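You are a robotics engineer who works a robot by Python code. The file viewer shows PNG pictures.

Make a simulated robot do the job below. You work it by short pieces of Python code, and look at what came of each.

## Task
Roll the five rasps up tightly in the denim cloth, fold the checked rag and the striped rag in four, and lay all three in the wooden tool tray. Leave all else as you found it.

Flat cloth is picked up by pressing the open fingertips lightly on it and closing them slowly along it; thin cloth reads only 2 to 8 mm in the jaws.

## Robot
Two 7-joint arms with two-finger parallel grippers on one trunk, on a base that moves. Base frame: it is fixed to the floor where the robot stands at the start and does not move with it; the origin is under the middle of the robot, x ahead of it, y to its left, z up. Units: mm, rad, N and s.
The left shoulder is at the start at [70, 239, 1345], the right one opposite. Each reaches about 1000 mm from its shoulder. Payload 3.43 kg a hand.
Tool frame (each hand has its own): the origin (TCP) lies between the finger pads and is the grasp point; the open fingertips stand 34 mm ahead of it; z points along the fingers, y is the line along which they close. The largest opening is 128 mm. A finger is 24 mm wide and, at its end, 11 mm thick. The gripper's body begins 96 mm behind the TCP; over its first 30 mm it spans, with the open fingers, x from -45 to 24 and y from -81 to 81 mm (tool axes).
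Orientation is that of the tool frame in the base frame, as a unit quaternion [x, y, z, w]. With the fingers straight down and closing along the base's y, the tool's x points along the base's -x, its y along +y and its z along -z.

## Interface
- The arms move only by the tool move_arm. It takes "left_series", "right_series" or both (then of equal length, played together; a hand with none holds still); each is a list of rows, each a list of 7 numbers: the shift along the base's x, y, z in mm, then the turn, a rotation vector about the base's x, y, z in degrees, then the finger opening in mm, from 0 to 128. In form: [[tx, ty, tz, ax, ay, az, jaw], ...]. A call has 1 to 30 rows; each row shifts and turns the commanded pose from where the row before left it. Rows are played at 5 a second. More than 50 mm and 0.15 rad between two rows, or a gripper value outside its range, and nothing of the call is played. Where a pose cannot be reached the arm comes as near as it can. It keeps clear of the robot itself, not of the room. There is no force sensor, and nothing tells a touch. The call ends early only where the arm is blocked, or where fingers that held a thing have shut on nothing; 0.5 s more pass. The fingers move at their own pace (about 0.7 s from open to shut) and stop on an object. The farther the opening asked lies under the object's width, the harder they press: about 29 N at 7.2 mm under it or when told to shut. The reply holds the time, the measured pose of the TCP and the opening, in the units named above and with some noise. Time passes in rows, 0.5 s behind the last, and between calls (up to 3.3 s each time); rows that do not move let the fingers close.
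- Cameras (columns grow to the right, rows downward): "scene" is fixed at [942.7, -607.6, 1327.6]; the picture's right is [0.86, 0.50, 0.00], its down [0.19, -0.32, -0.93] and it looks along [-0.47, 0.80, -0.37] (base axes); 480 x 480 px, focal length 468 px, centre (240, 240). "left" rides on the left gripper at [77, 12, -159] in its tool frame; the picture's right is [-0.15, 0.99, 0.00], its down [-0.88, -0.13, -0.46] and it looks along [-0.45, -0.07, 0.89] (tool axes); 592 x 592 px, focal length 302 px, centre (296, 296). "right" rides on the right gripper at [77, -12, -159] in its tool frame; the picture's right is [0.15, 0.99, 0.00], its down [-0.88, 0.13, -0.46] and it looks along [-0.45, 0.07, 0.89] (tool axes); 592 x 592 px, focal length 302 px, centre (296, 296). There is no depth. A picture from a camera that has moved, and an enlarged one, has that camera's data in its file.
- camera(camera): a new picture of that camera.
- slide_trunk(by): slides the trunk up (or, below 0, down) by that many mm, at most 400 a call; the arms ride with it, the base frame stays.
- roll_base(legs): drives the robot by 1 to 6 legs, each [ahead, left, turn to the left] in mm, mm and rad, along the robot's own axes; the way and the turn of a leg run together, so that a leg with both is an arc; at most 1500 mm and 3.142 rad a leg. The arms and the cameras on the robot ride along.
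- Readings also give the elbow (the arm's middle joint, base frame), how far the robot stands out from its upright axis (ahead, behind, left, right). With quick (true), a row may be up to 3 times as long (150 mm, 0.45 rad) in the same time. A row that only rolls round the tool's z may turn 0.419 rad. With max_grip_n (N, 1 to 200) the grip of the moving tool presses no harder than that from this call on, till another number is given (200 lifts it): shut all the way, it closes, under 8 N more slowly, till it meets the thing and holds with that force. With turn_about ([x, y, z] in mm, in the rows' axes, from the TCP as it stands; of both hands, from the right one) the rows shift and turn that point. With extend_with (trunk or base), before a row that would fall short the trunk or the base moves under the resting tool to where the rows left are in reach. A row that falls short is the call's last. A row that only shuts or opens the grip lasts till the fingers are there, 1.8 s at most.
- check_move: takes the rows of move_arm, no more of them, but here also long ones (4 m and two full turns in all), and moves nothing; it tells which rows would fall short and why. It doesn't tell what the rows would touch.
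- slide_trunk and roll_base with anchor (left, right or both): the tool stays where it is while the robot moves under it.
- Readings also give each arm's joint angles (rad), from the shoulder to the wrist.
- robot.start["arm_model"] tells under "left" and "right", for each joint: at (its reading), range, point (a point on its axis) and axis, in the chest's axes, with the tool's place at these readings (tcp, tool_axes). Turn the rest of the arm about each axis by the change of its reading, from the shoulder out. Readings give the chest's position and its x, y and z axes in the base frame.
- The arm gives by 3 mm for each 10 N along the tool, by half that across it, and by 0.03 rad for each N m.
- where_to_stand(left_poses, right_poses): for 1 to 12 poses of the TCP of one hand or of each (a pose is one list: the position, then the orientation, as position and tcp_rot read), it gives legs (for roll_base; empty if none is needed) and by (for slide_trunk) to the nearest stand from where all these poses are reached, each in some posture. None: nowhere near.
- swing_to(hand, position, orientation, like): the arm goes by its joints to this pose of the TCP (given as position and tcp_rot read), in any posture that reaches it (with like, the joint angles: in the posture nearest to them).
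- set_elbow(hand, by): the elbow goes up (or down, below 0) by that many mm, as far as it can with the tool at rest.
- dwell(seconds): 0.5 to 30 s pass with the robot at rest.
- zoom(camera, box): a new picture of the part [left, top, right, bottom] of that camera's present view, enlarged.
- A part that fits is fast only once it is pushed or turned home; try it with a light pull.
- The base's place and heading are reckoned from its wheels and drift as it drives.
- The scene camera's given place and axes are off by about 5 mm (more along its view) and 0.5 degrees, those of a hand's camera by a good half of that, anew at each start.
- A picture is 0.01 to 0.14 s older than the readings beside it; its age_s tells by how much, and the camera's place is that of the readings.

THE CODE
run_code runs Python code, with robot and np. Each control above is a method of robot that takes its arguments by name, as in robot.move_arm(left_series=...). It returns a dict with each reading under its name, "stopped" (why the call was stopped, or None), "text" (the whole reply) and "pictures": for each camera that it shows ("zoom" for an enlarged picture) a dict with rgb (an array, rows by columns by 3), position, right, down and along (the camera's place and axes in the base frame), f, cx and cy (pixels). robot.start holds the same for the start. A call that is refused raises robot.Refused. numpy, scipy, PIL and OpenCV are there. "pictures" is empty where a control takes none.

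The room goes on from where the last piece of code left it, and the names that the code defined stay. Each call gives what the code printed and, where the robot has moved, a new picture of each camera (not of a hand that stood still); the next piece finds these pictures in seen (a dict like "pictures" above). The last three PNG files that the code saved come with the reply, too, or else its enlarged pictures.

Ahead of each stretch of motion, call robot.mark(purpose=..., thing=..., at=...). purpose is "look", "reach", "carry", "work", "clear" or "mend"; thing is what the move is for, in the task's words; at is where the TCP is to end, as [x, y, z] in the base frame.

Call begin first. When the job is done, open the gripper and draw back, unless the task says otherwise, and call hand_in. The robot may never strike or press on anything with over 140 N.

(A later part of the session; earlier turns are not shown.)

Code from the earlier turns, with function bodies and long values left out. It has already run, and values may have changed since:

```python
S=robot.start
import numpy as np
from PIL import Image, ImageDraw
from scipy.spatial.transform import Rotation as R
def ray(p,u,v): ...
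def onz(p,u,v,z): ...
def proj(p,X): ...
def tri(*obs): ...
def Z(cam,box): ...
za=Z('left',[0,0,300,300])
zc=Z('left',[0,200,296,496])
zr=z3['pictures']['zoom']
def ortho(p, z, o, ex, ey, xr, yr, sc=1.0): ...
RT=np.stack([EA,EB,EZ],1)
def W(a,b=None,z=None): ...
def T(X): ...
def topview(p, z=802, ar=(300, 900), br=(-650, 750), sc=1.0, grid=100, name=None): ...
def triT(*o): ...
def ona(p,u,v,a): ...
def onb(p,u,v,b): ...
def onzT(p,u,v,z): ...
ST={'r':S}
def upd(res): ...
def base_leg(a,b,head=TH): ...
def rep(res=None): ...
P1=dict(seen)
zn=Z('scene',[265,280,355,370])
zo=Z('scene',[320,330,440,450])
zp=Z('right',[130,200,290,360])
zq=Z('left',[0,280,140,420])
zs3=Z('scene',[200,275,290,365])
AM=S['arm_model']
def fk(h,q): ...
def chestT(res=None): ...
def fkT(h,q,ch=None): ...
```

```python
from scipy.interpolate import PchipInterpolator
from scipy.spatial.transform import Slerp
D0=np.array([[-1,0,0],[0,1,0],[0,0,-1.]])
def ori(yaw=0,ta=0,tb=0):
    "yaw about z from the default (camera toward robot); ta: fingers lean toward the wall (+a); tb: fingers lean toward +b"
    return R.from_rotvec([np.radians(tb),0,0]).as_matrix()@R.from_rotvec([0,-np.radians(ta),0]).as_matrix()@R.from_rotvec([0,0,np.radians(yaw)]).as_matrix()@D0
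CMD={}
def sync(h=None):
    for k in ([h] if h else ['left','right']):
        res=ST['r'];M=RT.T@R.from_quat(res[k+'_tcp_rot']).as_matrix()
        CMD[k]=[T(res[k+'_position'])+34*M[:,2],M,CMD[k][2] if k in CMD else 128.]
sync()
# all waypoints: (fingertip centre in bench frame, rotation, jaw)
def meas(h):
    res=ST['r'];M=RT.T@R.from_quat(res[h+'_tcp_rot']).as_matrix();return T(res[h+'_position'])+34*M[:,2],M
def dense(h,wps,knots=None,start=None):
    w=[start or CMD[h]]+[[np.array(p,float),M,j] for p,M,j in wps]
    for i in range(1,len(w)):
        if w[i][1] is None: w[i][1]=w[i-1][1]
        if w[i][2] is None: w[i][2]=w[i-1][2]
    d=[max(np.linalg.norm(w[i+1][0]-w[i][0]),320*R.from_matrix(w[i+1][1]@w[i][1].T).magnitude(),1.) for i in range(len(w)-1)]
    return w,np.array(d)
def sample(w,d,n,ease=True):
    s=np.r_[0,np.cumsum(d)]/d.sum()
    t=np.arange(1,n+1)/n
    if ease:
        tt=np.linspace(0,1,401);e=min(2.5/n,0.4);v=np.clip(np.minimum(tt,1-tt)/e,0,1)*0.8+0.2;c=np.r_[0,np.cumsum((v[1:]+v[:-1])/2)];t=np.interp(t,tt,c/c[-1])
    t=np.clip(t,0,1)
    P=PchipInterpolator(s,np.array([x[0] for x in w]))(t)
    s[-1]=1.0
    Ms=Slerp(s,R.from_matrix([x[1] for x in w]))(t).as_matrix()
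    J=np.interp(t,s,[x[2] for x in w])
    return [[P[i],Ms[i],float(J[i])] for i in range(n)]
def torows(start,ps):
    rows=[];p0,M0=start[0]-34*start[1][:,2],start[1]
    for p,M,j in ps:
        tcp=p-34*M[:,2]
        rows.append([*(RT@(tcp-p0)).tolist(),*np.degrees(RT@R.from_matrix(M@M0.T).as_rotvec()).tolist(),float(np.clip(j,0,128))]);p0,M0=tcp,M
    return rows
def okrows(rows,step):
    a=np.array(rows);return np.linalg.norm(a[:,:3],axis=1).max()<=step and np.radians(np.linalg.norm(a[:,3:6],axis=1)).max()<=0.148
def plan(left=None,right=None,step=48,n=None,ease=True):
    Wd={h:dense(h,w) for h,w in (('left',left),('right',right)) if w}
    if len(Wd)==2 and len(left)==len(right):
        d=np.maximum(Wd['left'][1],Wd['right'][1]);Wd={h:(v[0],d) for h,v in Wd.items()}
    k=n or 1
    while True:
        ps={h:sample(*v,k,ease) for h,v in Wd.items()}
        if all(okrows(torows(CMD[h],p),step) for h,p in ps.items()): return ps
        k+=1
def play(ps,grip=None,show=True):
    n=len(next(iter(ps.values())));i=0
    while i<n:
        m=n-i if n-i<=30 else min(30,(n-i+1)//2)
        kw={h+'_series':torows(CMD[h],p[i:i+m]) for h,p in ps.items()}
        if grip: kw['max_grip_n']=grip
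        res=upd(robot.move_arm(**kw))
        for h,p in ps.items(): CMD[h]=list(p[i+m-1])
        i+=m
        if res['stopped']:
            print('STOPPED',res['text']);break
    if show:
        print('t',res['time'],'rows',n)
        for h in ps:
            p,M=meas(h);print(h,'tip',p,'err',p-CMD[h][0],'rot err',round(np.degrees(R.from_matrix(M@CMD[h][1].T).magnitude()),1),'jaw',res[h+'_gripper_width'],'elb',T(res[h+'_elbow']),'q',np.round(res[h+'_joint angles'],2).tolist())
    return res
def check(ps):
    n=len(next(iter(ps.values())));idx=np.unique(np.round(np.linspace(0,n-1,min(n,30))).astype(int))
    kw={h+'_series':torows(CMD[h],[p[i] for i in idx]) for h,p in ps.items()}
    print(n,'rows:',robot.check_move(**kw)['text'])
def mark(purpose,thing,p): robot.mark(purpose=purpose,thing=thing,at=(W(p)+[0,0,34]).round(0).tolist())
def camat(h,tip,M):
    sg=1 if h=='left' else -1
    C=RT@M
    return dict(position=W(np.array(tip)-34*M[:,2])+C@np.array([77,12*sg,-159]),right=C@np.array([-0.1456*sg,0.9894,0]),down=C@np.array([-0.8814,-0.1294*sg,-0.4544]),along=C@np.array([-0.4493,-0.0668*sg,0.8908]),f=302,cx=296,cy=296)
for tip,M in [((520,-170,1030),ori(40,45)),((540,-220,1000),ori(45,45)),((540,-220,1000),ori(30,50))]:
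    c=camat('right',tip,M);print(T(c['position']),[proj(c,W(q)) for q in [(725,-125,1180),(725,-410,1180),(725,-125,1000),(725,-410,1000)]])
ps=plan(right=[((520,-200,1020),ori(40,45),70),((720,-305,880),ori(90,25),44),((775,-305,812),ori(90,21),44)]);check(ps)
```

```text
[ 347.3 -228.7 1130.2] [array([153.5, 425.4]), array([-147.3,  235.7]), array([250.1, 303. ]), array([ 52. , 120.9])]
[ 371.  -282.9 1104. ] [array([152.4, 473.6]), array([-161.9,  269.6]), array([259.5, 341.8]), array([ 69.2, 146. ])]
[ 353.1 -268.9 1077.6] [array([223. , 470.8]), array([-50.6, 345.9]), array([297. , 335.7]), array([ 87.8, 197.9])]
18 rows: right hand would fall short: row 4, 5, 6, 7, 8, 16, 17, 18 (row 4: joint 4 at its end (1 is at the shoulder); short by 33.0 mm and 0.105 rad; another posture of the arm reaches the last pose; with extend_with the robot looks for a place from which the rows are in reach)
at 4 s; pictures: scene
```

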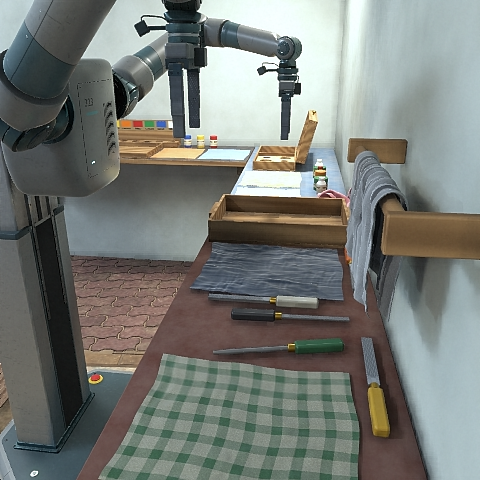

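```python
from scipy.optimize import least_squares
def ik(h,tip,M,q0,ch=None,elbz=None,wq=2.0):
    rg=np.array(AM[h]['range']);tcp=np.array(tip)-34*M[:,2];ch=ch or chestT();q0=np.clip(q0,rg[:,0]+.021,rg[:,1]-.021)
    def f(q):
        p,Mq,pts,_=fkT(h,q,ch)
        e=[*(p-tcp),*(300*R.from_matrix(Mq@M.T).as_rotvec()),*(wq*(q-q0))]
        if elbz is not None: e.append(0.1*(pts[3][2]-elbz))
        return np.array(e)
    o=least_squares(f,q0,bounds=(rg[:,0]+.02,rg[:,1]-.02));p,Mq,pts,_=fkT(h,o.x,ch)
    return o.x,np.linalg.norm(o.fun[:6]),pts
def track(h,ps,q=None,ch=None,every=2,pr=True):
    q=np.array(q if q is not None else ST['r'][h+'_joint angles'])
    for i,(p,M,j) in enumerate(ps):
        q,e,pts=ik(h,p,M,q,ch)
        if pr and (i%every==0 or i==len(ps)-1): print(i,p,'e',round(e,1),np.round(q,2).tolist(),'elb',pts[3],'wr',pts[5])
    return q
for h,yaw in (('right',90),('right',-90),('left',-90),('left',90)):
    q=np.array(ST['r'][h+'_joint angles']);sg=1 if h=='left' else -1
    print(h,yaw)
    for tip,ta in [((560,185+80*sg,805),0),((410,185+80*sg,805),0),((735,185+80*sg,805),0),((520,185+80*sg,820),55),((600,185+80*sg,820),-30),((775,-305 if sg<0 else 270,812),21)]:
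        for ez in (1400,1250):
            q1,e,pts=ik(h,tip,ori(yaw*0.5,ta),q);q1,e,pts=ik(h,tip,ori(yaw,ta),q1,elbz=ez,wq=0.3)
            print('  ',tip,ta,'e',round(e,1),np.round(q1,2).tolist(),'elb',pts[3])
```

```text
right 90
   (560, 105, 805) 0 e 21.2 [1.91, 0.04, -2.5, 1.9, -1.54, 0.62, -2.98] elb [ 515.5  -97.3 1343.6]
   (560, 105, 805) 0 e 21.3 [1.83, 0.13, -2.37, 1.9, -1.61, 0.77, -2.98] elb [ 522.1 -132.2 1312.5]
   (410, 105, 805) 0 e 0.4 [1.99, -0.12, -2.55, 2.24, -1.92, 0.53, -2.37] elb [ 500.2  -31.  1371.6]
   (410, 105, 805) 0 e 0.0 [1.67, 0.2, -2.18, 2.24, -1.88, 1.05, -2.62] elb [ 527.6 -159.5 1250. ]
   (735, 105, 805) 0 e 102.6 [1.85, 0.03, -2.55, 1.61, -1.63, 0.57, -2.98] elb [ 522.   -92.  1317.7]
   (735, 105, 805) 0 e 102.6 [1.85, 0.03, -2.55, 1.61, -1.64, 0.57, -2.98] elb [ 522.3  -91.9 1316.5]
   (520, 105, 820) 55 e 4.0 [1.6, -0.18, -2.55, 2.31, -2.65, 1.79, -1.87] elb [ 521.1   -6.5 1209.4]
   (520, 105, 820) 55 e 1.0 [1.58, -0.17, -2.55, 2.31, -2.67, 1.81, -1.88] elb [ 521.6  -10.  1203.2]
   (600, 105, 820) -30 e 153.9 [1.29, 0.3, -1.52, 1.68, -1.54, 1.64, -2.98] elb [ 505.6 -196.5 1110.6]
   (600, 105, 820) -30 e 153.8 [1.26, 0.3, -1.47, 1.67, -1.56, 1.68, -2.98] elb [ 502.7 -195.3 1099.9]
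   (775, -305, 812) 21 e 93.7 [1.76, 0.81, -2.55, 1.64, -2.52, 0.49, -2.98] elb [ 413.5 -396.9 1256.6]
   (775, -305, 812) 21 e 93.7 [1.76, 0.81, -2.55, 1.63, -2.52, 0.49, -2.98] elb [ 413.5 -396.9 1256. ]
right -90
   (560, 105, 805) 0 e 0.5 [1.93, 0.0, -2.55, 1.83, -1.3, 0.58, -0.08] elb [ 512.4  -82.8 1352.6]
   (560, 105, 805) 0 e 0.0 [1.67, 0.26, -2.13, 1.83, -1.61, 1.03, -0.01] elb [ 523.9 -182.1 1250. ]
   (410, 105, 805) 0 e 0.4 [1.99, -0.12, -2.55, 2.24, -1.92, 0.53, 0.77] elb [ 500.2  -30.8 1371.6]
   (410, 105, 805) 0 e 0.0 [1.67, 0.2, -2.18, 2.24, -1.88, 1.05, 0.53] elb [ 527.6 -159.4 1250. ]
   (735, 105, 805) 0 e 1.4 [1.77, -0.03, -2.55, 1.14, -0.81, 0.85, -0.79] elb [ 527.   -66.5 1281.7]
   (735, 105, 805) 0 e 0.0 [1.68, 0.06, -2.31, 1.13, -1.1, 0.98, -0.68] elb [ 531.4 -100.6 1250. ]
   (520, 105, 820) 55 e 3.9 [1.6, -0.18, -2.55, 2.31, -2.65, 1.79, 1.27] elb [ 521.    -6.1 1209.6]
   (520, 105, 820) 55 e 1.0 [1.58, -0.17, -2.55, 2.31, -2.67, 1.81, 1.26] elb [ 521.5   -9.7 1203.5]
   (600, 105, 820) -30 e 1.9 [1.73, -0.04, -2.55, 1.12, -0.45, 1.25, -0.99] elb [ 528.7  -64.9 1264.5]
   (600, 105, 820) -30 e 0.0 [1.69, 0.0, -2.44, 1.1, -0.57, 1.29, -0.93] elb [ 530.9  -79.9 1250. ]
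   (775, -305, 812) 21 e 0.8 [1.82, 0.75, -2.55, 1.4, -1.44, 0.52, -0.95] elb [ 427.1 -378.3 1279.3]
   (775, -305, 812) 21 e 0.0 [1.72, 0.83, -2.33, 1.39, -1.58, 0.65, -0.93] elb [ 411.9 -399.2 1250. ]
left -90
   (560, 265, 805) 0 e 103.2 [-1.13, 2.55, 0.66, 2.13, 1.54, -0.69, -0.19] elb [ 440.   602.7 1357.7]
   (560, 265, 805) 0 e 103.2 [-1.13, 2.55, 0.66, 2.13, 1.54, -0.69, -0.19] elb [ 440.   602.7 1357.7]
   (410, 265, 805) 0 e 90.3 [-1.13, 2.55, 0.61, 2.44, 1.23, -0.72, 0.23] elb [ 439.8  603.8 1356.5]
   (410, 265, 805) 0 e 90.3 [-1.13, 2.55, 0.61, 2.44, 1.23, -0.72, 0.23] elb [ 439.8  603.8 1356.5]
   (735, 265, 805) 0 e 165.7 [-1.13, 2.55, 0.69, 1.83, 1.78, -0.66, -0.57] elb [ 440.1  602.2 1358.3]
   (735, 265, 805) 0 e 165.7 [-1.13, 2.55, 0.69, 1.83, 1.78, -0.66, -0.57] elb [ 440.1  602.2 1358.3]
   (520, 265, 820) 55 e 156.9 [-1.13, 2.55, 0.41, 2.49, 0.09, -1.04, 0.84] elb [ 438.1  608.7 1352.1]
   (520, 265, 820) 55 e 156.9 [-1.13, 2.55, 0.41, 2.49, 0.09, -1.04, 0.84] elb [ 438.1  608.7 1352.1]
   (600, 265, 820) -30 e 164.9 [-1.13, 2.55, 0.69, 1.85, 2.25, -0.94, -0.79] elb [ 440.1  602.2 1358.3]
   (600, 265, 820) -30 e 164.9 [-1.13, 2.55, 0.69, 1.85, 2.25, -0.93, -0.79] elb [ 440.1  602.2 1358.3]
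   (775, 270, 812) 21 e 149.8 [-1.13, 2.55, 0.66, 1.88, 1.25, -0.55, -0.15] elb [ 440.   602.8 1357.6]
   (775, 270, 812) 21 e 149.8 [-1.13, 2.55, 0.66, 1.88, 1.25, -0.55, -0.15] elb [ 440.   602.8 1357.6]
left 90
   (560, 265, 805) 0 e 103.2 [-1.13, 2.55, 0.66, 2.13, 1.54, -0.69, 2.95] elb [ 440.   602.7 1357.7]
   (560, 265, 805) 0 e 103.2 [-1.13, 2.55, 0.66, 2.13, 1.54, -0.69, 2.95] elb [ 440.   602.7 1357.7]
   (410, 265, 805) 0 e 103.0 [-1.13, 2.55, 0.62, 2.31, 1.55, -0.68, 2.98] elb [ 439.8  603.7 1356.6]
   (410, 265, 805) 0 e 103.0 [-1.13, 2.55, 0.62, 2.31, 1.55, -0.68, 2.98] elb [ 439.8  603.7 1356.6]
   (735, 265, 805) 0 e 165.7 [-1.13, 2.55, 0.69, 1.83, 1.78, -0.66, 2.57] elb [ 440.1  602.2 1358.3]
   (735, 265, 805) 0 e 165.7 [-1.13, 2.55, 0.69, 1.83, 1.78, -0.66, 2.57] elb [ 440.1  602.2 1358.3]
   (520, 265, 820) 55 e 233.2 [-1.13, 2.04, 0.67, 2.49, 0.58, -0.78, 2.98] elb [ 298.7  751.6 1291.9]
   (520, 265, 820) 55 e 233.2 [-1.13, 2.03, 0.67, 2.49, 0.58, -0.78, 2.98] elb [ 297.2  752.5 1291.1]
   (600, 265, 820) -30 e 164.9 [-1.13, 2.55, 0.69, 1.85, 2.25, -0.94, 2.35] elb [ 440.1  602.2 1358.3]
   (600, 265, 820) -30 e 164.9 [-1.13, 2.55, 0.69, 1.85, 2.25, -0.93, 2.35] elb [ 440.1  602.2 1358.3]
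   (775, 270, 812) 21 e 149.8 [-1.13, 2.55, 0.66, 1.88, 1.25, -0.55, 2.98] elb [ 440.   602.8 1357.6]
   (775, 270, 812) 21 e 149.8 [-1.13, 2.55, 0.66, 1.88, 1.25, -0.55, 2.98] elb [ 440.   602.8 1357.6]
at 4 s; pictures: none, as the robot has not moved
```

```python
rng=np.random.default_rng(0)
def sols(h,tip,M,elbz=1230,n=40,ch=None):
    rg=np.array(AM[h]['range']);out=[]
    for i in range(n):
        q,e,pts=ik(h,tip,M,rng.uniform(rg[:,0],rg[:,1]),ch,elbz=elbz,wq=0.01)
        if e<1 and abs(pts[3][2]-elbz)<30 and not any(np.abs(q-o[0]).max()<0.2 for o in out): out.append((q,pts))
    return out
qL=np.array(ST['r']['left_joint angles'])
tipL=(620,290,1000)
for q,pts in sols('left',tipL,ori(-90,15),1280):
    print(np.round(q,2).tolist(),'elb',pts[3])
    for t in np.linspace(0,1,6):
        p,M,pp,_=fkT('left',qL+(q-qL)*t);print('     ',p,np.round(M[:,2],2).tolist(),pp[3])
```

```text
[1.73, 0.65, -1.68, 2.05, -1.72, 1.46, 2.97] elb [ 453.7  613.5 1280. ]
      [ 569.   647.1 1111.4] [0.0, -0.0, -1.0] [ 247.2  739.7 1401.7]
      [ 638.7  807.7 1133.4] [0.69, 0.23, -0.69] [ 141.3  792.7 1324.6]
      [ 701.2  719.7 1164. ] [0.99, -0.09, -0.14] [ 136.5  804.3 1204.6]
      [ 676.6  434.3 1175.8] [0.62, -0.78, 0.09] [ 231.4  773.8 1127.9]
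      [ 562.7  239.1 1081.4] [-0.05, -0.87, -0.49] [ 364.8  706.8 1153.5]
      [ 611.2  290.  1032.8] [0.26, -0.0, -0.97] [ 453.7  613.5 1280. ]
[1.73, 0.65, -1.68, 2.05, 1.42, -1.46, -0.17] elb [ 453.6  613.6 1280. ]
      [ 569.   647.1 1111.4] [0.0, -0.0, -1.0] [ 247.2  739.7 1401.7]
      [ 490.2  730.3 1060.7] [0.06, -0.1, -0.99] [ 141.3  792.7 1324.6]
      [487.  675.8 970.8] [0.08, -0.27, -0.96] [ 136.5  804.3 1204.6]
      [543.7 531.7 936.3] [0.05, -0.37, -0.93] [ 231.4  773.8 1127.9]
      [590.3 379.1 970.8] [0.07, -0.28, -0.96] [ 364.7  706.9 1153.5]
      [ 611.2  290.  1032.8] [0.26, -0.0, -0.97] [ 453.6  613.6 1280. ]
at 4 s; pictures: none, as the robot has not moved
```

```python
for tip,M in [((610,-130,1000),ori(-30,38)),((610,-150,990),ori(-45,38)),((600,-100,1020),ori(-20,35))]:
    c=camat('right',tip,M);print(T(c['position']),[proj(c,W(q)) for q in [(725,-125,1180),(725,-410,1180),(725,-125,1000),(725,-410,1000)]])
ps=plan(right=[((510,-20,1100),ori(-10,16),128),((615,-140,995),ori(-35,38),128),((710,-300,880),ori(-90,25),44),((775,-305,812),ori(-90,21),44)]);check(ps)
track('right',ps['right']);
```

```text
[ 433.9 -101.9 1107.3] [array([401.2, 533. ]), array([ 93. , 594.7]), array([334. , 318.5]), array([103.7, 395.1])]
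[ 441.6 -104.  1103.3] [array([508. , 519.8]), array([206.2, 620.5]), array([377.2, 305.3]), array([173. , 427.4])]
[ 426.7  -84.9 1134.2] [array([315. , 522.8]), array([ -0.2, 558.5]), array([290.9, 319.5]), array([ 53.4, 361.4])]
19 rows: every row is in reach
0 [ 400.    63.8 1165.9] e 0.0 [2.31, 0.48, -1.71, 2.26, -0.94, 1.35, -1.47] elb [ 397.2 -270.9 1488.6] wr [ 393.2   63.1 1435.8]
2 [ 456.5   24.6 1135.9] e 0.0 [2.28, 0.58, -1.8, 2.3, -1.16, 1.33, -1.43] elb [ 393.3 -308.8 1464.7] wr [ 416.6   22.9 1402.9]
4 [ 517.2  -26.8 1094.4] e 0.0 [2.22, 0.7, -1.92, 2.35, -1.46, 1.3, -1.35] elb [ 386.8 -354.2 1426. ] wr [ 436.9  -28.  1352.2]
6 [ 571.6  -84.7 1042.9] e 0.0 [2.1, 0.87, -2.02, 2.4, -1.87, 1.25, -1.16] elb [ 369.4 -409.6 1362.6] wr [ 445.9  -90.3 1281.7]
8 [ 615.7 -140.9  994.3] e 0.0 [1.93, 1.01, -2.08, 2.4, -2.28, 1.22, -0.96] elb [ 345.1 -449.2 1298.1] wr [ 449.7 -140.7 1207.2]
10 [ 644.4 -197.7  960.5] e 0.0 [1.87, 1.09, -2.08, 2.24, -2.22, 1.12, -0.9] elb [ 321.5 -468.4 1275.3] wr [ 492.4 -191.4 1183.5]
12 [ 666.6 -253.6  932.3] e 0.0 [1.82, 1.15, -2.07, 2.06, -2.11, 1.02, -0.85] elb [ 304.6 -479.6 1260.8] wr [ 530.  -246.3 1165.1]
14 [ 693.2 -292.4  899.5] e 0.0 [1.76, 1.13, -2.06, 1.87, -1.98, 0.93, -0.78] elb [ 312.2 -476.4 1248.9] wr [ 572.2 -289.  1140.9]
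16 [ 738.6 -303.5  849.4] e 0.0 [1.65, 1.01, -2.04, 1.61, -1.83, 0.85, -0.82] elb [ 357.5 -447.9 1230.3] wr [ 633.2 -303.5 1098. ]
18 [ 775. -305.  812.] e 0.0 [1.56, 0.9, -2.03, 1.39, -1.72, 0.8, -0.95] elb [ 394.1 -417.2 1209.1] wr [ 678.3 -305.  1064.1]
at 4 s; pictures: scene
```

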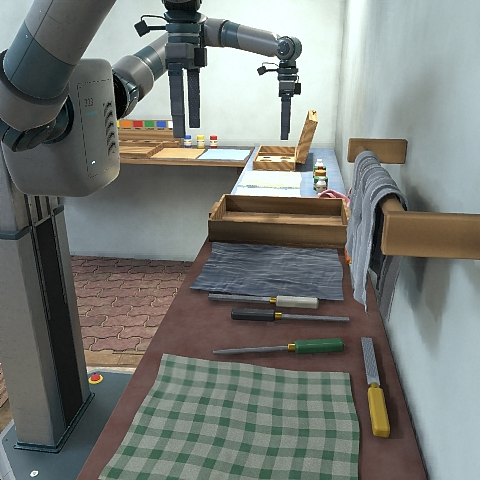

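```python
tip,M=(645,-295,975),ori(-90,45)
c=camat('right',tip,M);print(T(c['position']),[proj(c,W(q)) for q in [(725,-125,1180),(725,-260,1180),(725,-410,1180),(725,-125,1000),(725,-410,1000),(775,-305,810)]])
ps=plan(right=[((520,-60,1080),ori(-35,16),110),(tip,M,60)]);check(ps)
mark('reach','yellow rasp',(775,-305,812))
play(ps);
```

```text
[ 500. -218. 1103.] [array([1329.9, -172.5]), array([786.4, 336.9]), array([581.8, 528.8]), array([471.1, -16. ]), array([354. , 371.9]), array([276.7, 214. ])]
14 rows: every row is in reach
t 8.8 rows 14
right tip [ 643.7 -295.6  974.2] err [-1.3 -0.6 -0.8] rot err 0.3 jaw 58.9 elb [ 206.7 -518.2 1241. ] q [1.9, 1.4, -2.12, 2.24, -2.4, 0.92, -0.4]
at 9 s; pictures: scene, right
```

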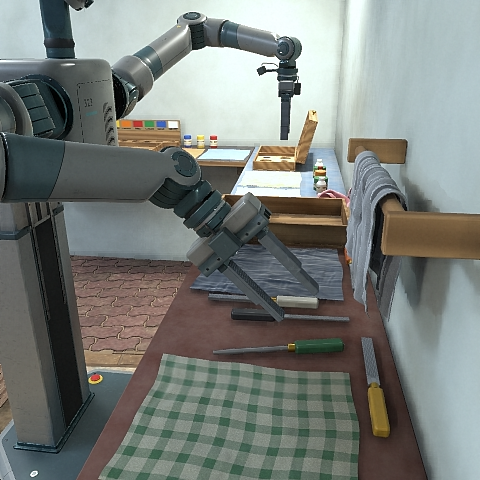

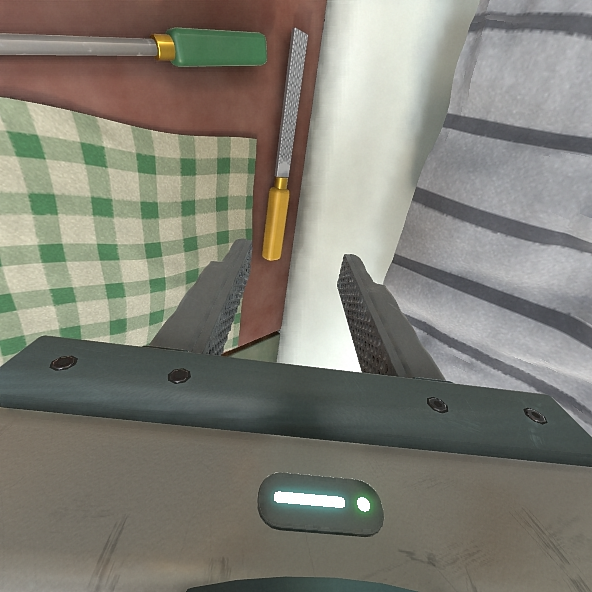

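```python
P2=dict(seen)
zy=Z('right',[220,150,340,270]); zsc=Z('scene',[240,240,340,340])
def overlay(p,pts,name,sc=1,lines=None):
    im=Image.fromarray(p['rgb']).resize((p['rgb'].shape[1]*sc,p['rgb'].shape[0]*sc),Image.LANCZOS);d=ImageDraw.Draw(im)
    for q in pts:
        u,v=proj(p,W(q))*sc;d.ellipse([u-2,v-2,u+2,v+2],fill=(255,0,0))
    for L in (lines or []):
        d.line([tuple(proj(p,W(q))*sc) for q in L],fill=(0,255,255))
    im.save(name)
def tipcorners(h):
    p,M=meas(h);j=ST['r'][h+'_gripper_width']
    return [p+M@np.array([x,s*(j/2+t),0]) for x in (-12,12) for s in (-1,1) for t in (0,11)]
overlay(zsc,tipcorners('right'),'a.png',2)
overlay(zy,tipcorners('right'),'b.png',1)
topview(P2['right'],z=812,ar=(560,860),br=(-520,-80),sc=2.5,grid=20,name='c.png')
print('rag lower edge',[ona(P2['right'],u,v,728) for u,v in [(477,0),(446,120),(417,192),(394,260)]])
print('table back',[onzT(P2['right'],u,v,800) for u,v in [(326,0),(280,331)]])
```

```text
rag lower edge [array([ 728. , -132.2, 1004.1]), array([ 728. , -191.9, 1008.1]), array([ 728. , -238.2, 1003.8]), array([ 728. , -292. , 1002.2])]
table back [array([819.4, -77.6, 800. ]), array([ 820.3, -513.1,  800. ])]
at 9 s; pictures: a.png, b.png, c.png
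```

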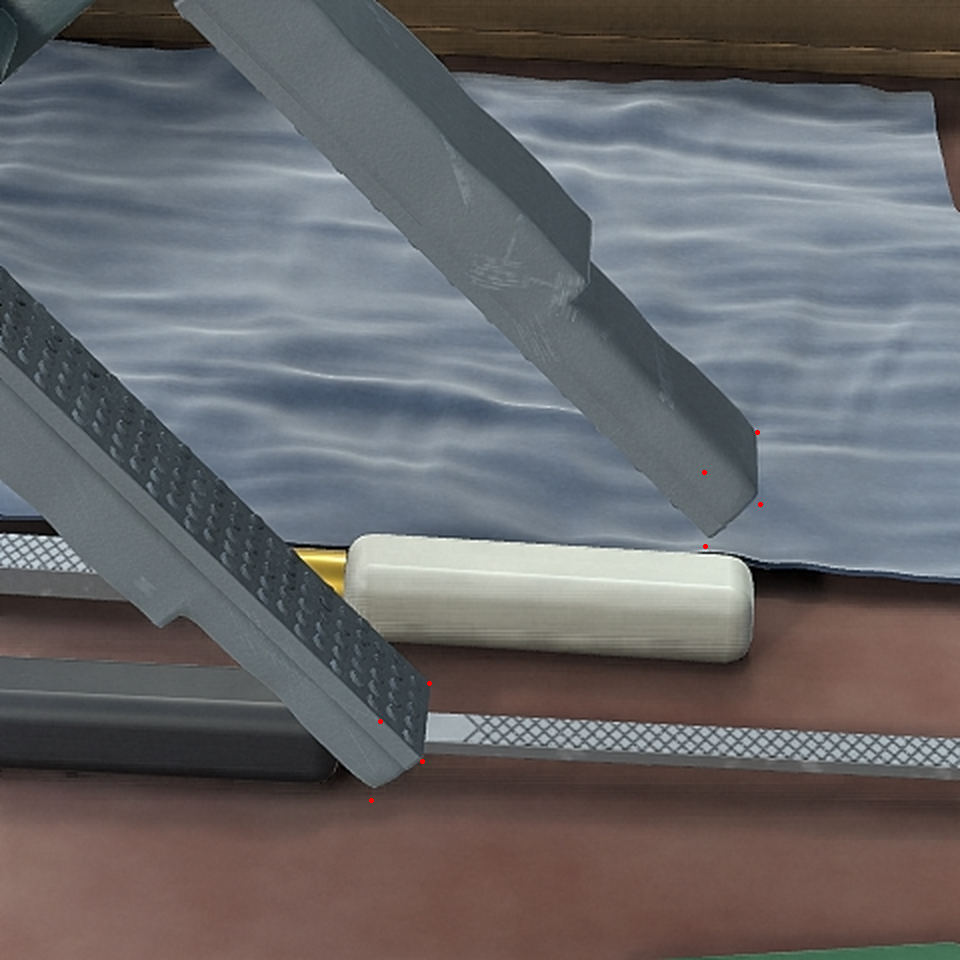

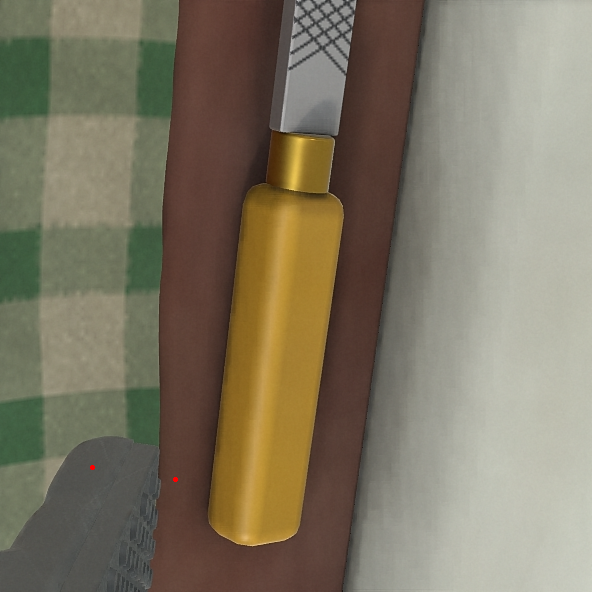

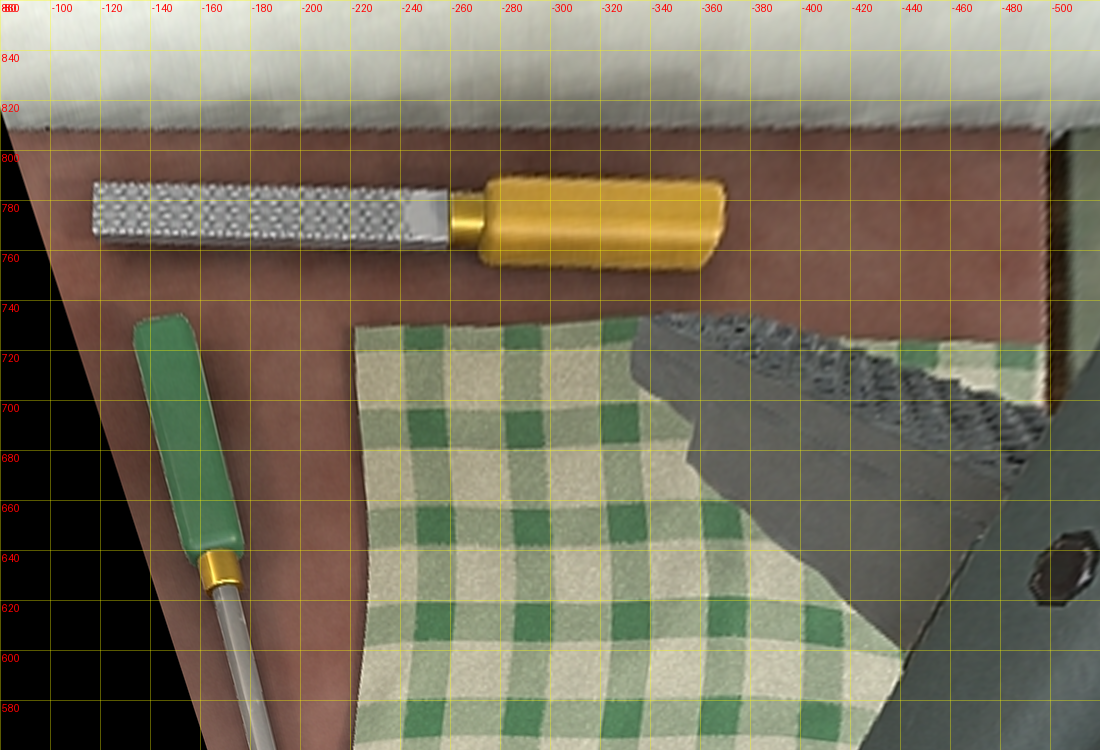

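```python
def zz(cam,boxes,name):
    zs=[Z(cam,b) for b in boxes]
    return zs
fr=zz('right',[[215,220,275,280],[320,240,380,300]],'')
fl=zz('left',[[170,255,230,315],[375,225,435,285]],'')
im=Image.fromarray(np.vstack([np.hstack([fr[0]['rgb'],fr[1]['rgb']]),np.hstack([fl[0]['rgb'],fl[1]['rgb']])]))
d=ImageDraw.Draw(im)
for k,(p,h) in enumerate([(fr[0],'right'),(fr[1],'right'),(fl[0],'left'),(fl[1],'left')]):
    for q in tipcorners(h):
        u,v=proj(p,W(q))
        if 0<u<592 and 0<v<592:
            u+=592*(k%2);v+=592*(k//2);d.ellipse([u-3,v-3,u+3,v+3],fill=(255,0,0))
im=Image.fromarray((255*(np.array(im)/255.)**0.7).astype(np.uint8));im.save('a.png');print(ST['r']['right_gripper_width'],ST['r']['left_gripper_width'])
```

```text
58.9 128.1
at 9 s; pictures: a.png
```

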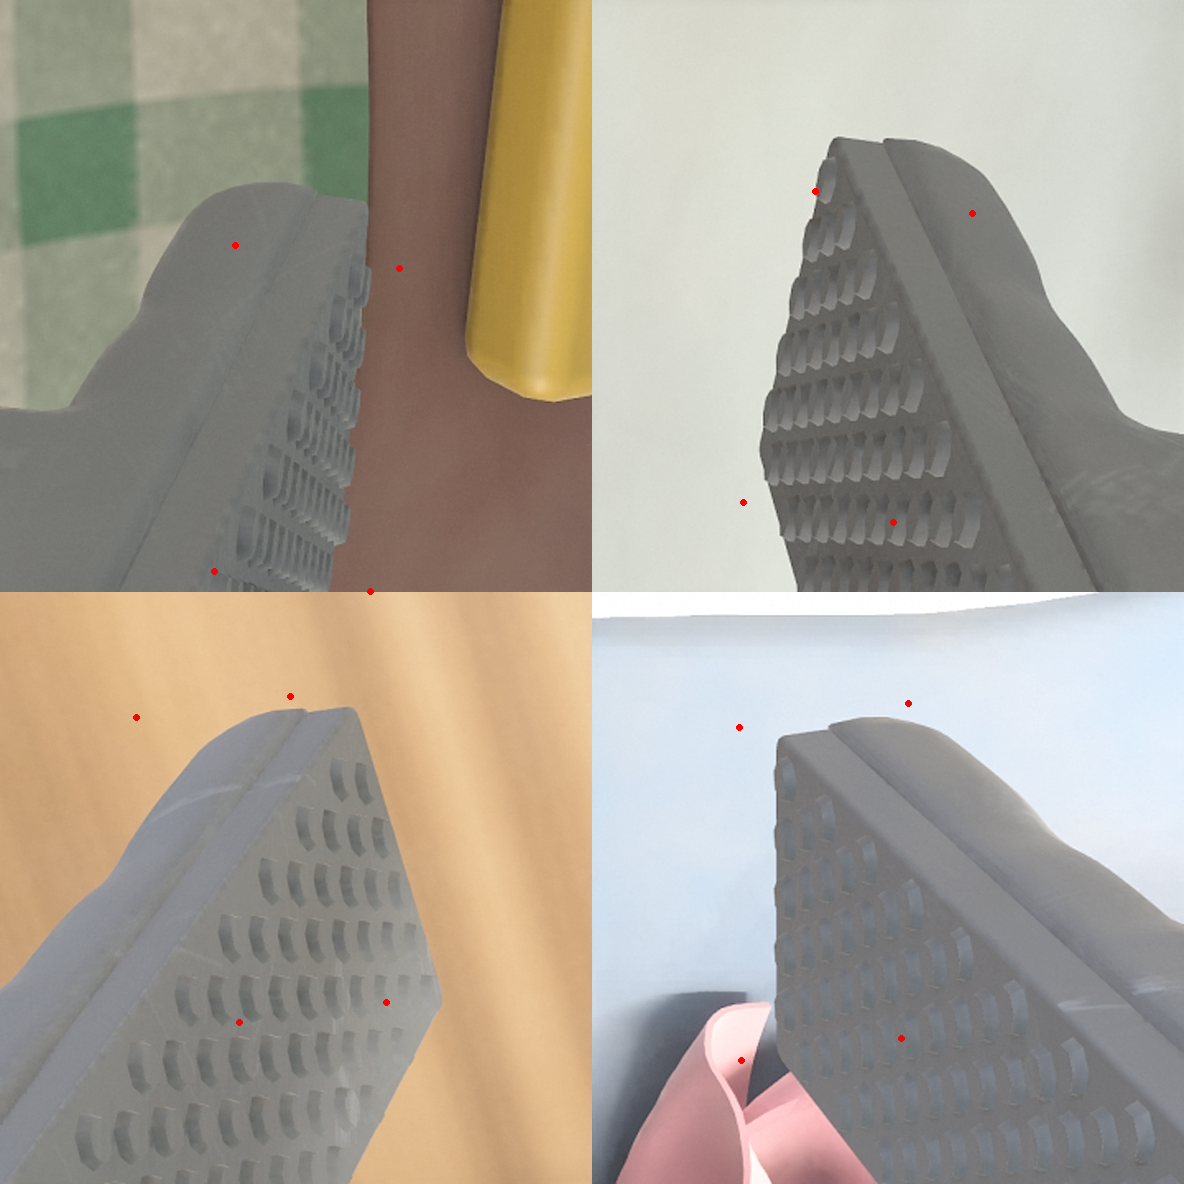

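```python
COR={'right':np.array([0.4,3.8,0.]),'left':np.array([-3.3,-0.3,-3.5])}
def fix(p,h):
    p=dict(p);c=COR[h];p['position']=np.array(p['position'])+c[0]*np.array(p['right'])+c[1]*np.array(p['down'])+c[2]*np.array(p['along']);return p
def ZH(h,box): return fix(Z(h,box),h)
def pic(h): return fix(robot.camera(camera=h)['pictures'][h],h) if h!='scene' else robot.camera(camera=h)['pictures'][h]
r2=fix(P2['right'],'right');zyf=fix(zy,'right');r1=fix(P1['right'],'right')
print('green ferrule',triT((r2,164,47),(fix(zr,'right'),243,382),(fix(za,'left'),196,546)),triT((r2,164,47),(zn,141,362)))
print('check corner',triT((r2,257,138),(fix(zr,'right'),222,428),(fix(zc,'left'),240,245)),triT((r2,257,138),(zo,117,172)))
print('yellow ferrule',triT((zyf,300,163),(zo,217,222)),onzT(zyf,300,163,810))
print('yellow handle',onzT(zyf,290,220,810),onzT(zyf,256,520,810))
print('table back',[onzT(r2,u,v,800) for u,v in [(326,0),(280,331)]])
```

```text
green ferrule (array([ 630.8, -172. ,  818.5]), [1.8, 0.7, 1.2]) (array([ 634.9, -169.3,  807.5]), [1.0, 1.0])
check corner (array([ 734.5, -228.5,  806.6]), [4.4, 4.3, 0.9]) (array([ 738.9, -223.9,  802. ]), [0.6, 0.6])
yellow ferrule (array([ 773.8, -269.1,  813.7]), [2.0, 2.0]) [ 774.7 -270.2  810. ]
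yellow handle [ 773.5 -284.3  810. ] [ 773.2 -366.6  810. ]
table back [array([820.8, -80. , 800. ]), array([ 821.6, -518.1,  800. ])]
at 9 s; pictures: none, as the robot has not moved
```

```python
ps=plan(right=[((728,-305,848),ori(-90,30),46)]);play(ps)
r3=fix(seen['right'],'right'); zy2=ZH('right',[250,80,430,260])
```

```text
t 10.6 rows 5
right tip [ 726.9 -305.7  847.3] err [-1.1 -0.7 -0.7] rot err 0.2 jaw 44.8 elb [ 331.7 -465.2 1236. ] q [1.7, 1.08, -2.15, 1.75, -2.08, 0.73, -0.6]
at 11 s; pictures: scene, right, 043_zoom.png
```

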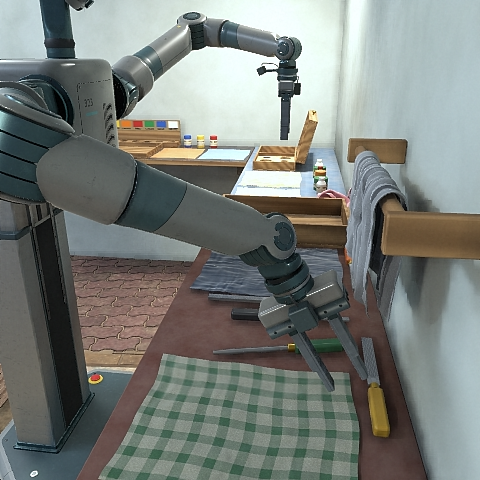

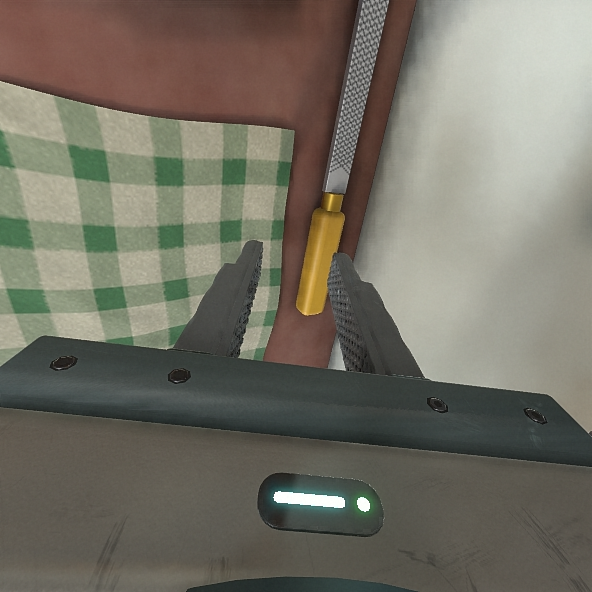

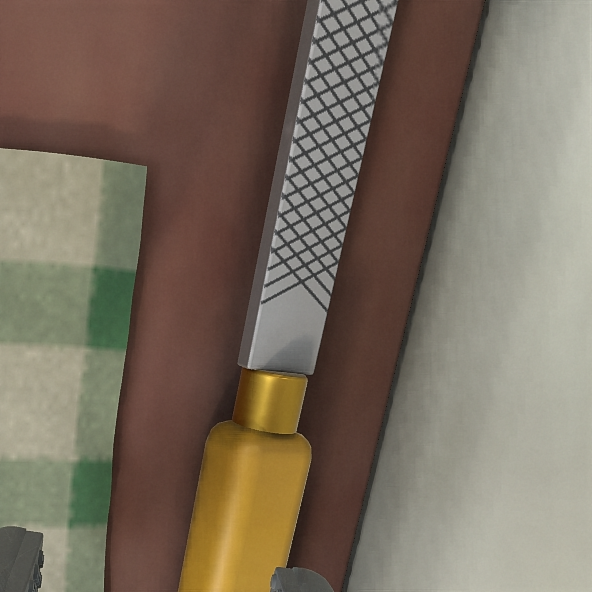

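```python
zs4=Z('scene',[310,345,400,435]);overlay(zs4,tipcorners('right'),'a.png',2)
print('blade corner',triT((zy2,313,373),(zo,239,219)),triT((zy2,313,373),(zyf,338,136)))
print('ferrule',triT((zy2,270,402),(zo,217,222)),triT((zy2,270,402),(zyf,300,163)))
print('check corner',triT((zy2,147,166),(zo,117,172)),triT((zy2,147,166),(r2,257,138)))
```

```text
blade corner (array([ 785.3, -262.5,  812.8]), [0.1, 0.1]) (array([ 793. , -264. ,  803.8]), [0.2, 0.2])
ferrule (array([ 774.2, -269.3,  814.6]), [1.3, 1.3]) (array([ 782.8, -271.8,  801.5]), [0.2, 0.2])
check corner (array([ 738.6, -224.7,  802.5]), [0.7, 0.7]) (array([ 738.5, -224.5,  801.5]), [0.4, 0.4])
at 11 s; pictures: a.png
```

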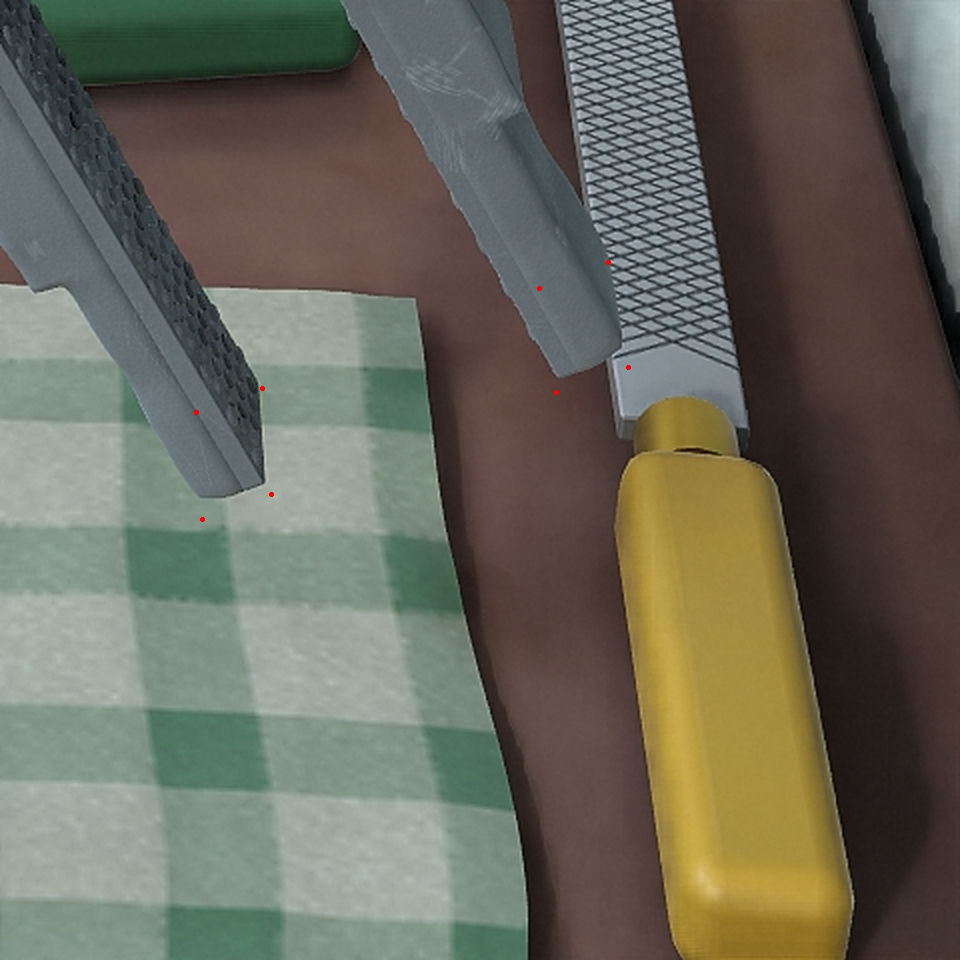

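```python
def grip(h,j,force=None,extra=0):
    hs=[h] if isinstance(h,str) else h
    ps={k:[[CMD[k][0],CMD[k][1],float(j)]]*(1+extra) for k in hs}
    return play(ps,grip=force)
ps=plan(right=[((762,-303,834),ori(-90,24),42),((773,-303,822),ori(-90,21),42),((776,-303,812),ori(-90,20),40)],step=18);play(ps)
r4=pic('right');zs5=Z('scene',[330,360,420,450])
```

```text
t 12.5 rows 6
right tip [ 774.8 -304.   810.9] err [-1.2 -1.  -1.1] rot err 0.2 jaw 38.8 elb [ 398.9 -413.  1224. ] q [1.63, 0.88, -2.13, 1.4, -1.67, 0.77, -0.95]
at 13 s; pictures: scene, right, 048_zoom.png
```

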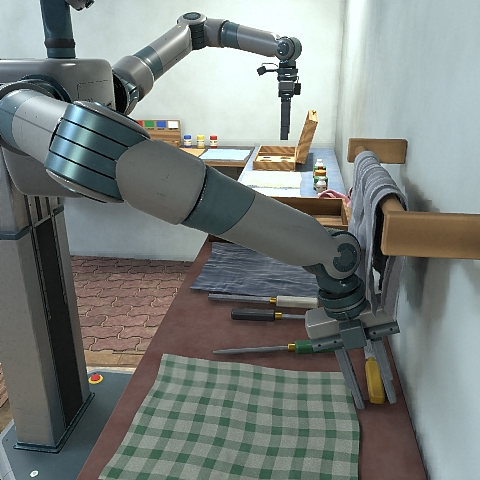

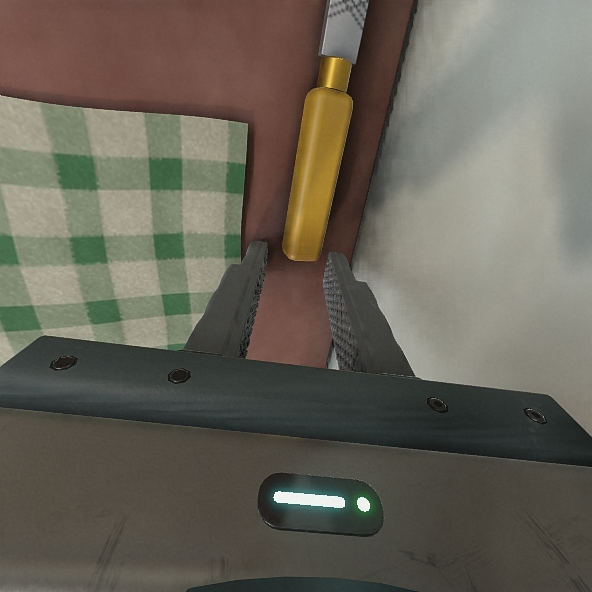

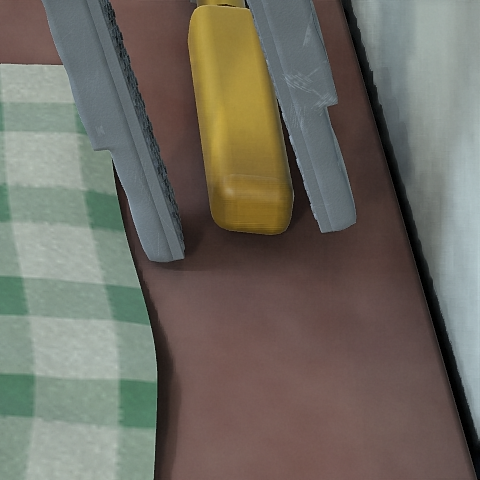

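```python
print('ferrule',onzT(r4,336,73,810),'end',onzT(r4,303,255,810),'mid',onzT(r4,320,160,810))
print('end scene',onzT(zs5,250,215,808))
print('check corner',onzT(r4,247,123,802))
s4=pic('scene');zs6=Z('scene',[300,270,440,410])
```

```text
ferrule [ 780.6 -194.4  810. ] end [ 779.  -297.1  810. ] mid [ 779.8 -237.2  810. ]
end scene [ 776.5 -296.1  808. ]
check corner [ 736.7 -224.6  802. ]
at 15 s; pictures: 051_zoom.png
```

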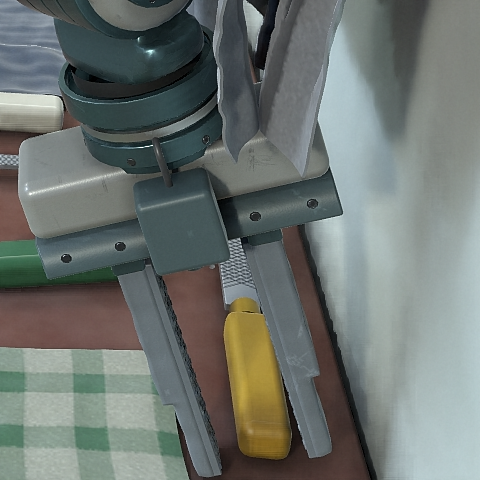

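```python
mark('mend','yellow rasp',(780,-232,811))
ps=plan(right=[((779.5,-285,815),None,43),((780,-245,815),None,43),((781,-231,812),None,40)],step=22);play(ps)
```

```text
t 16.3 rows 5
right tip [ 780.3 -231.4  810.9] err [-0.7 -0.4 -1.1] rot err 0.3 jaw 39.9 elb [ 429.1 -382.2 1231. ] q [1.64, 0.78, -2.15, 1.46, -1.75, 0.79, -0.74]
at 16 s; pictures: scene, right
```

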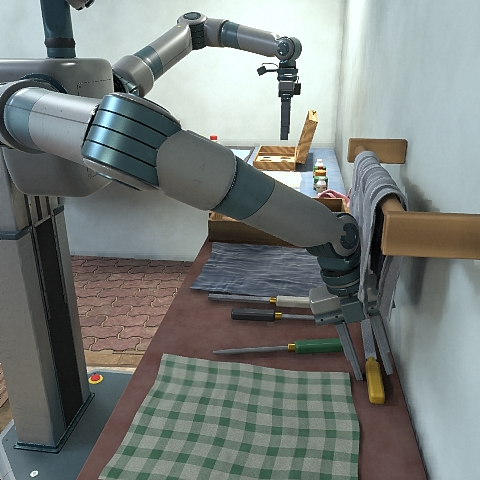

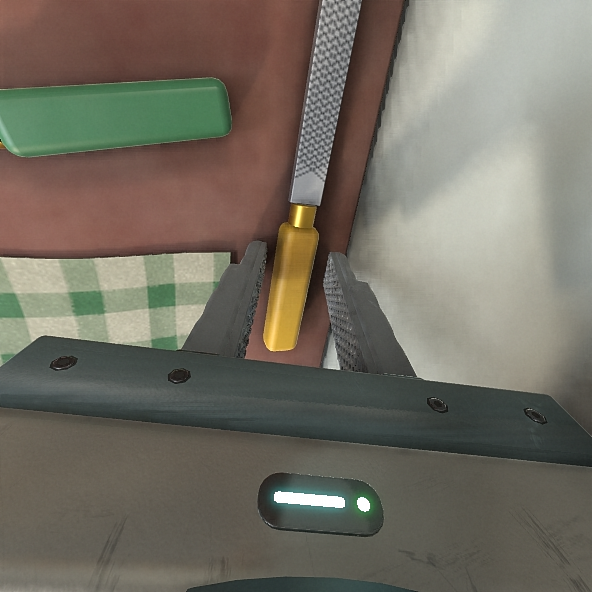

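```python
mark('reach','yellow rasp',(781,-231,810))
ps={'right':[[np.array([781,-231,810.]),CMD['right'][1],33.]]};play(ps,grip=18,show=False)
grip('right',0,force=18)
r5=ZH('right',[220,180,380,360]);zs7=Z('scene',[335,340,415,420])
```

```text
t 18.3 rows 1
right tip [ 780.4 -232.6  809.9] err [-0.6 -1.6 -0.1] rot err 0.2 jaw 26.6 elb [ 429.4 -381.3 1229. ] q [1.64, 0.78, -2.15, 1.45, -1.74, 0.79, -0.76]
at 18 s; pictures: scene, right, 056_zoom.png, 057_zoom.png
```

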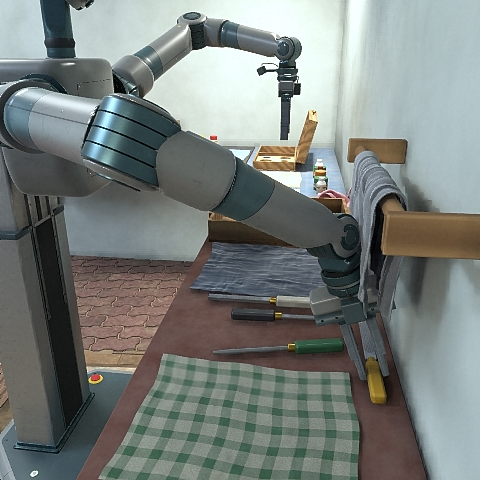

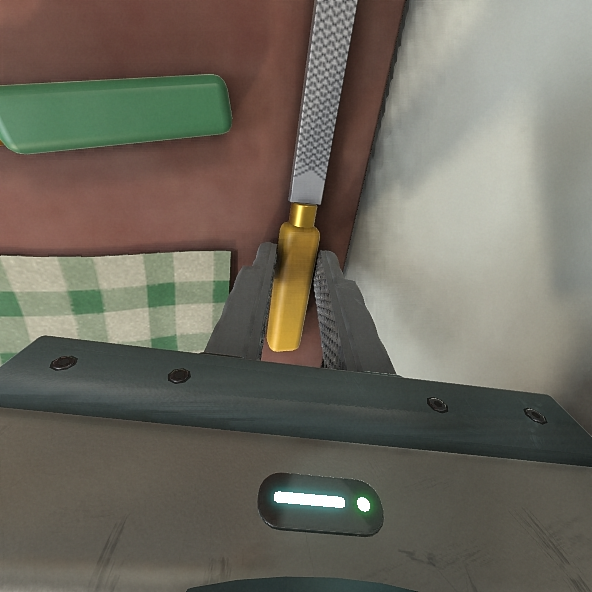

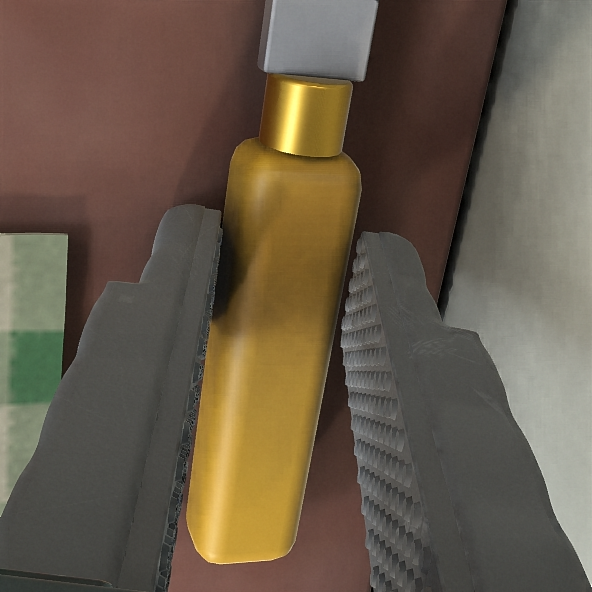

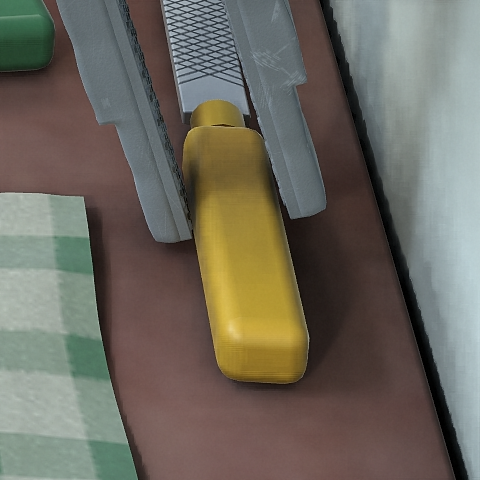

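```python
mark('carry','yellow rasp onto the denim cloth',(570,124,814))
ps=plan(right=[((772,-230,828),None,0),((715,-190,858),None,0),((610,20,868),None,0),((570,124,840),None,0)],step=40);play(ps)
r6=fix(seen['right'],'right');topview(r6,z=803,ar=(350,800),br=(-100,420),sc=2,grid=20,name='a.png')
zs8=Z('scene',[190,200,350,360])
```

```text
t 21.7 rows 14
right tip [568.8 123.2 838.8] err [-1.2 -0.8 -1.2] rot err 0.2 jaw 23.6 elb [ 524.3 -184.7 1230. ] q [1.62, 0.27, -2.02, 2.08, -2.11, 1.29, 0.4]
at 22 s; pictures: scene, right, a.png
```

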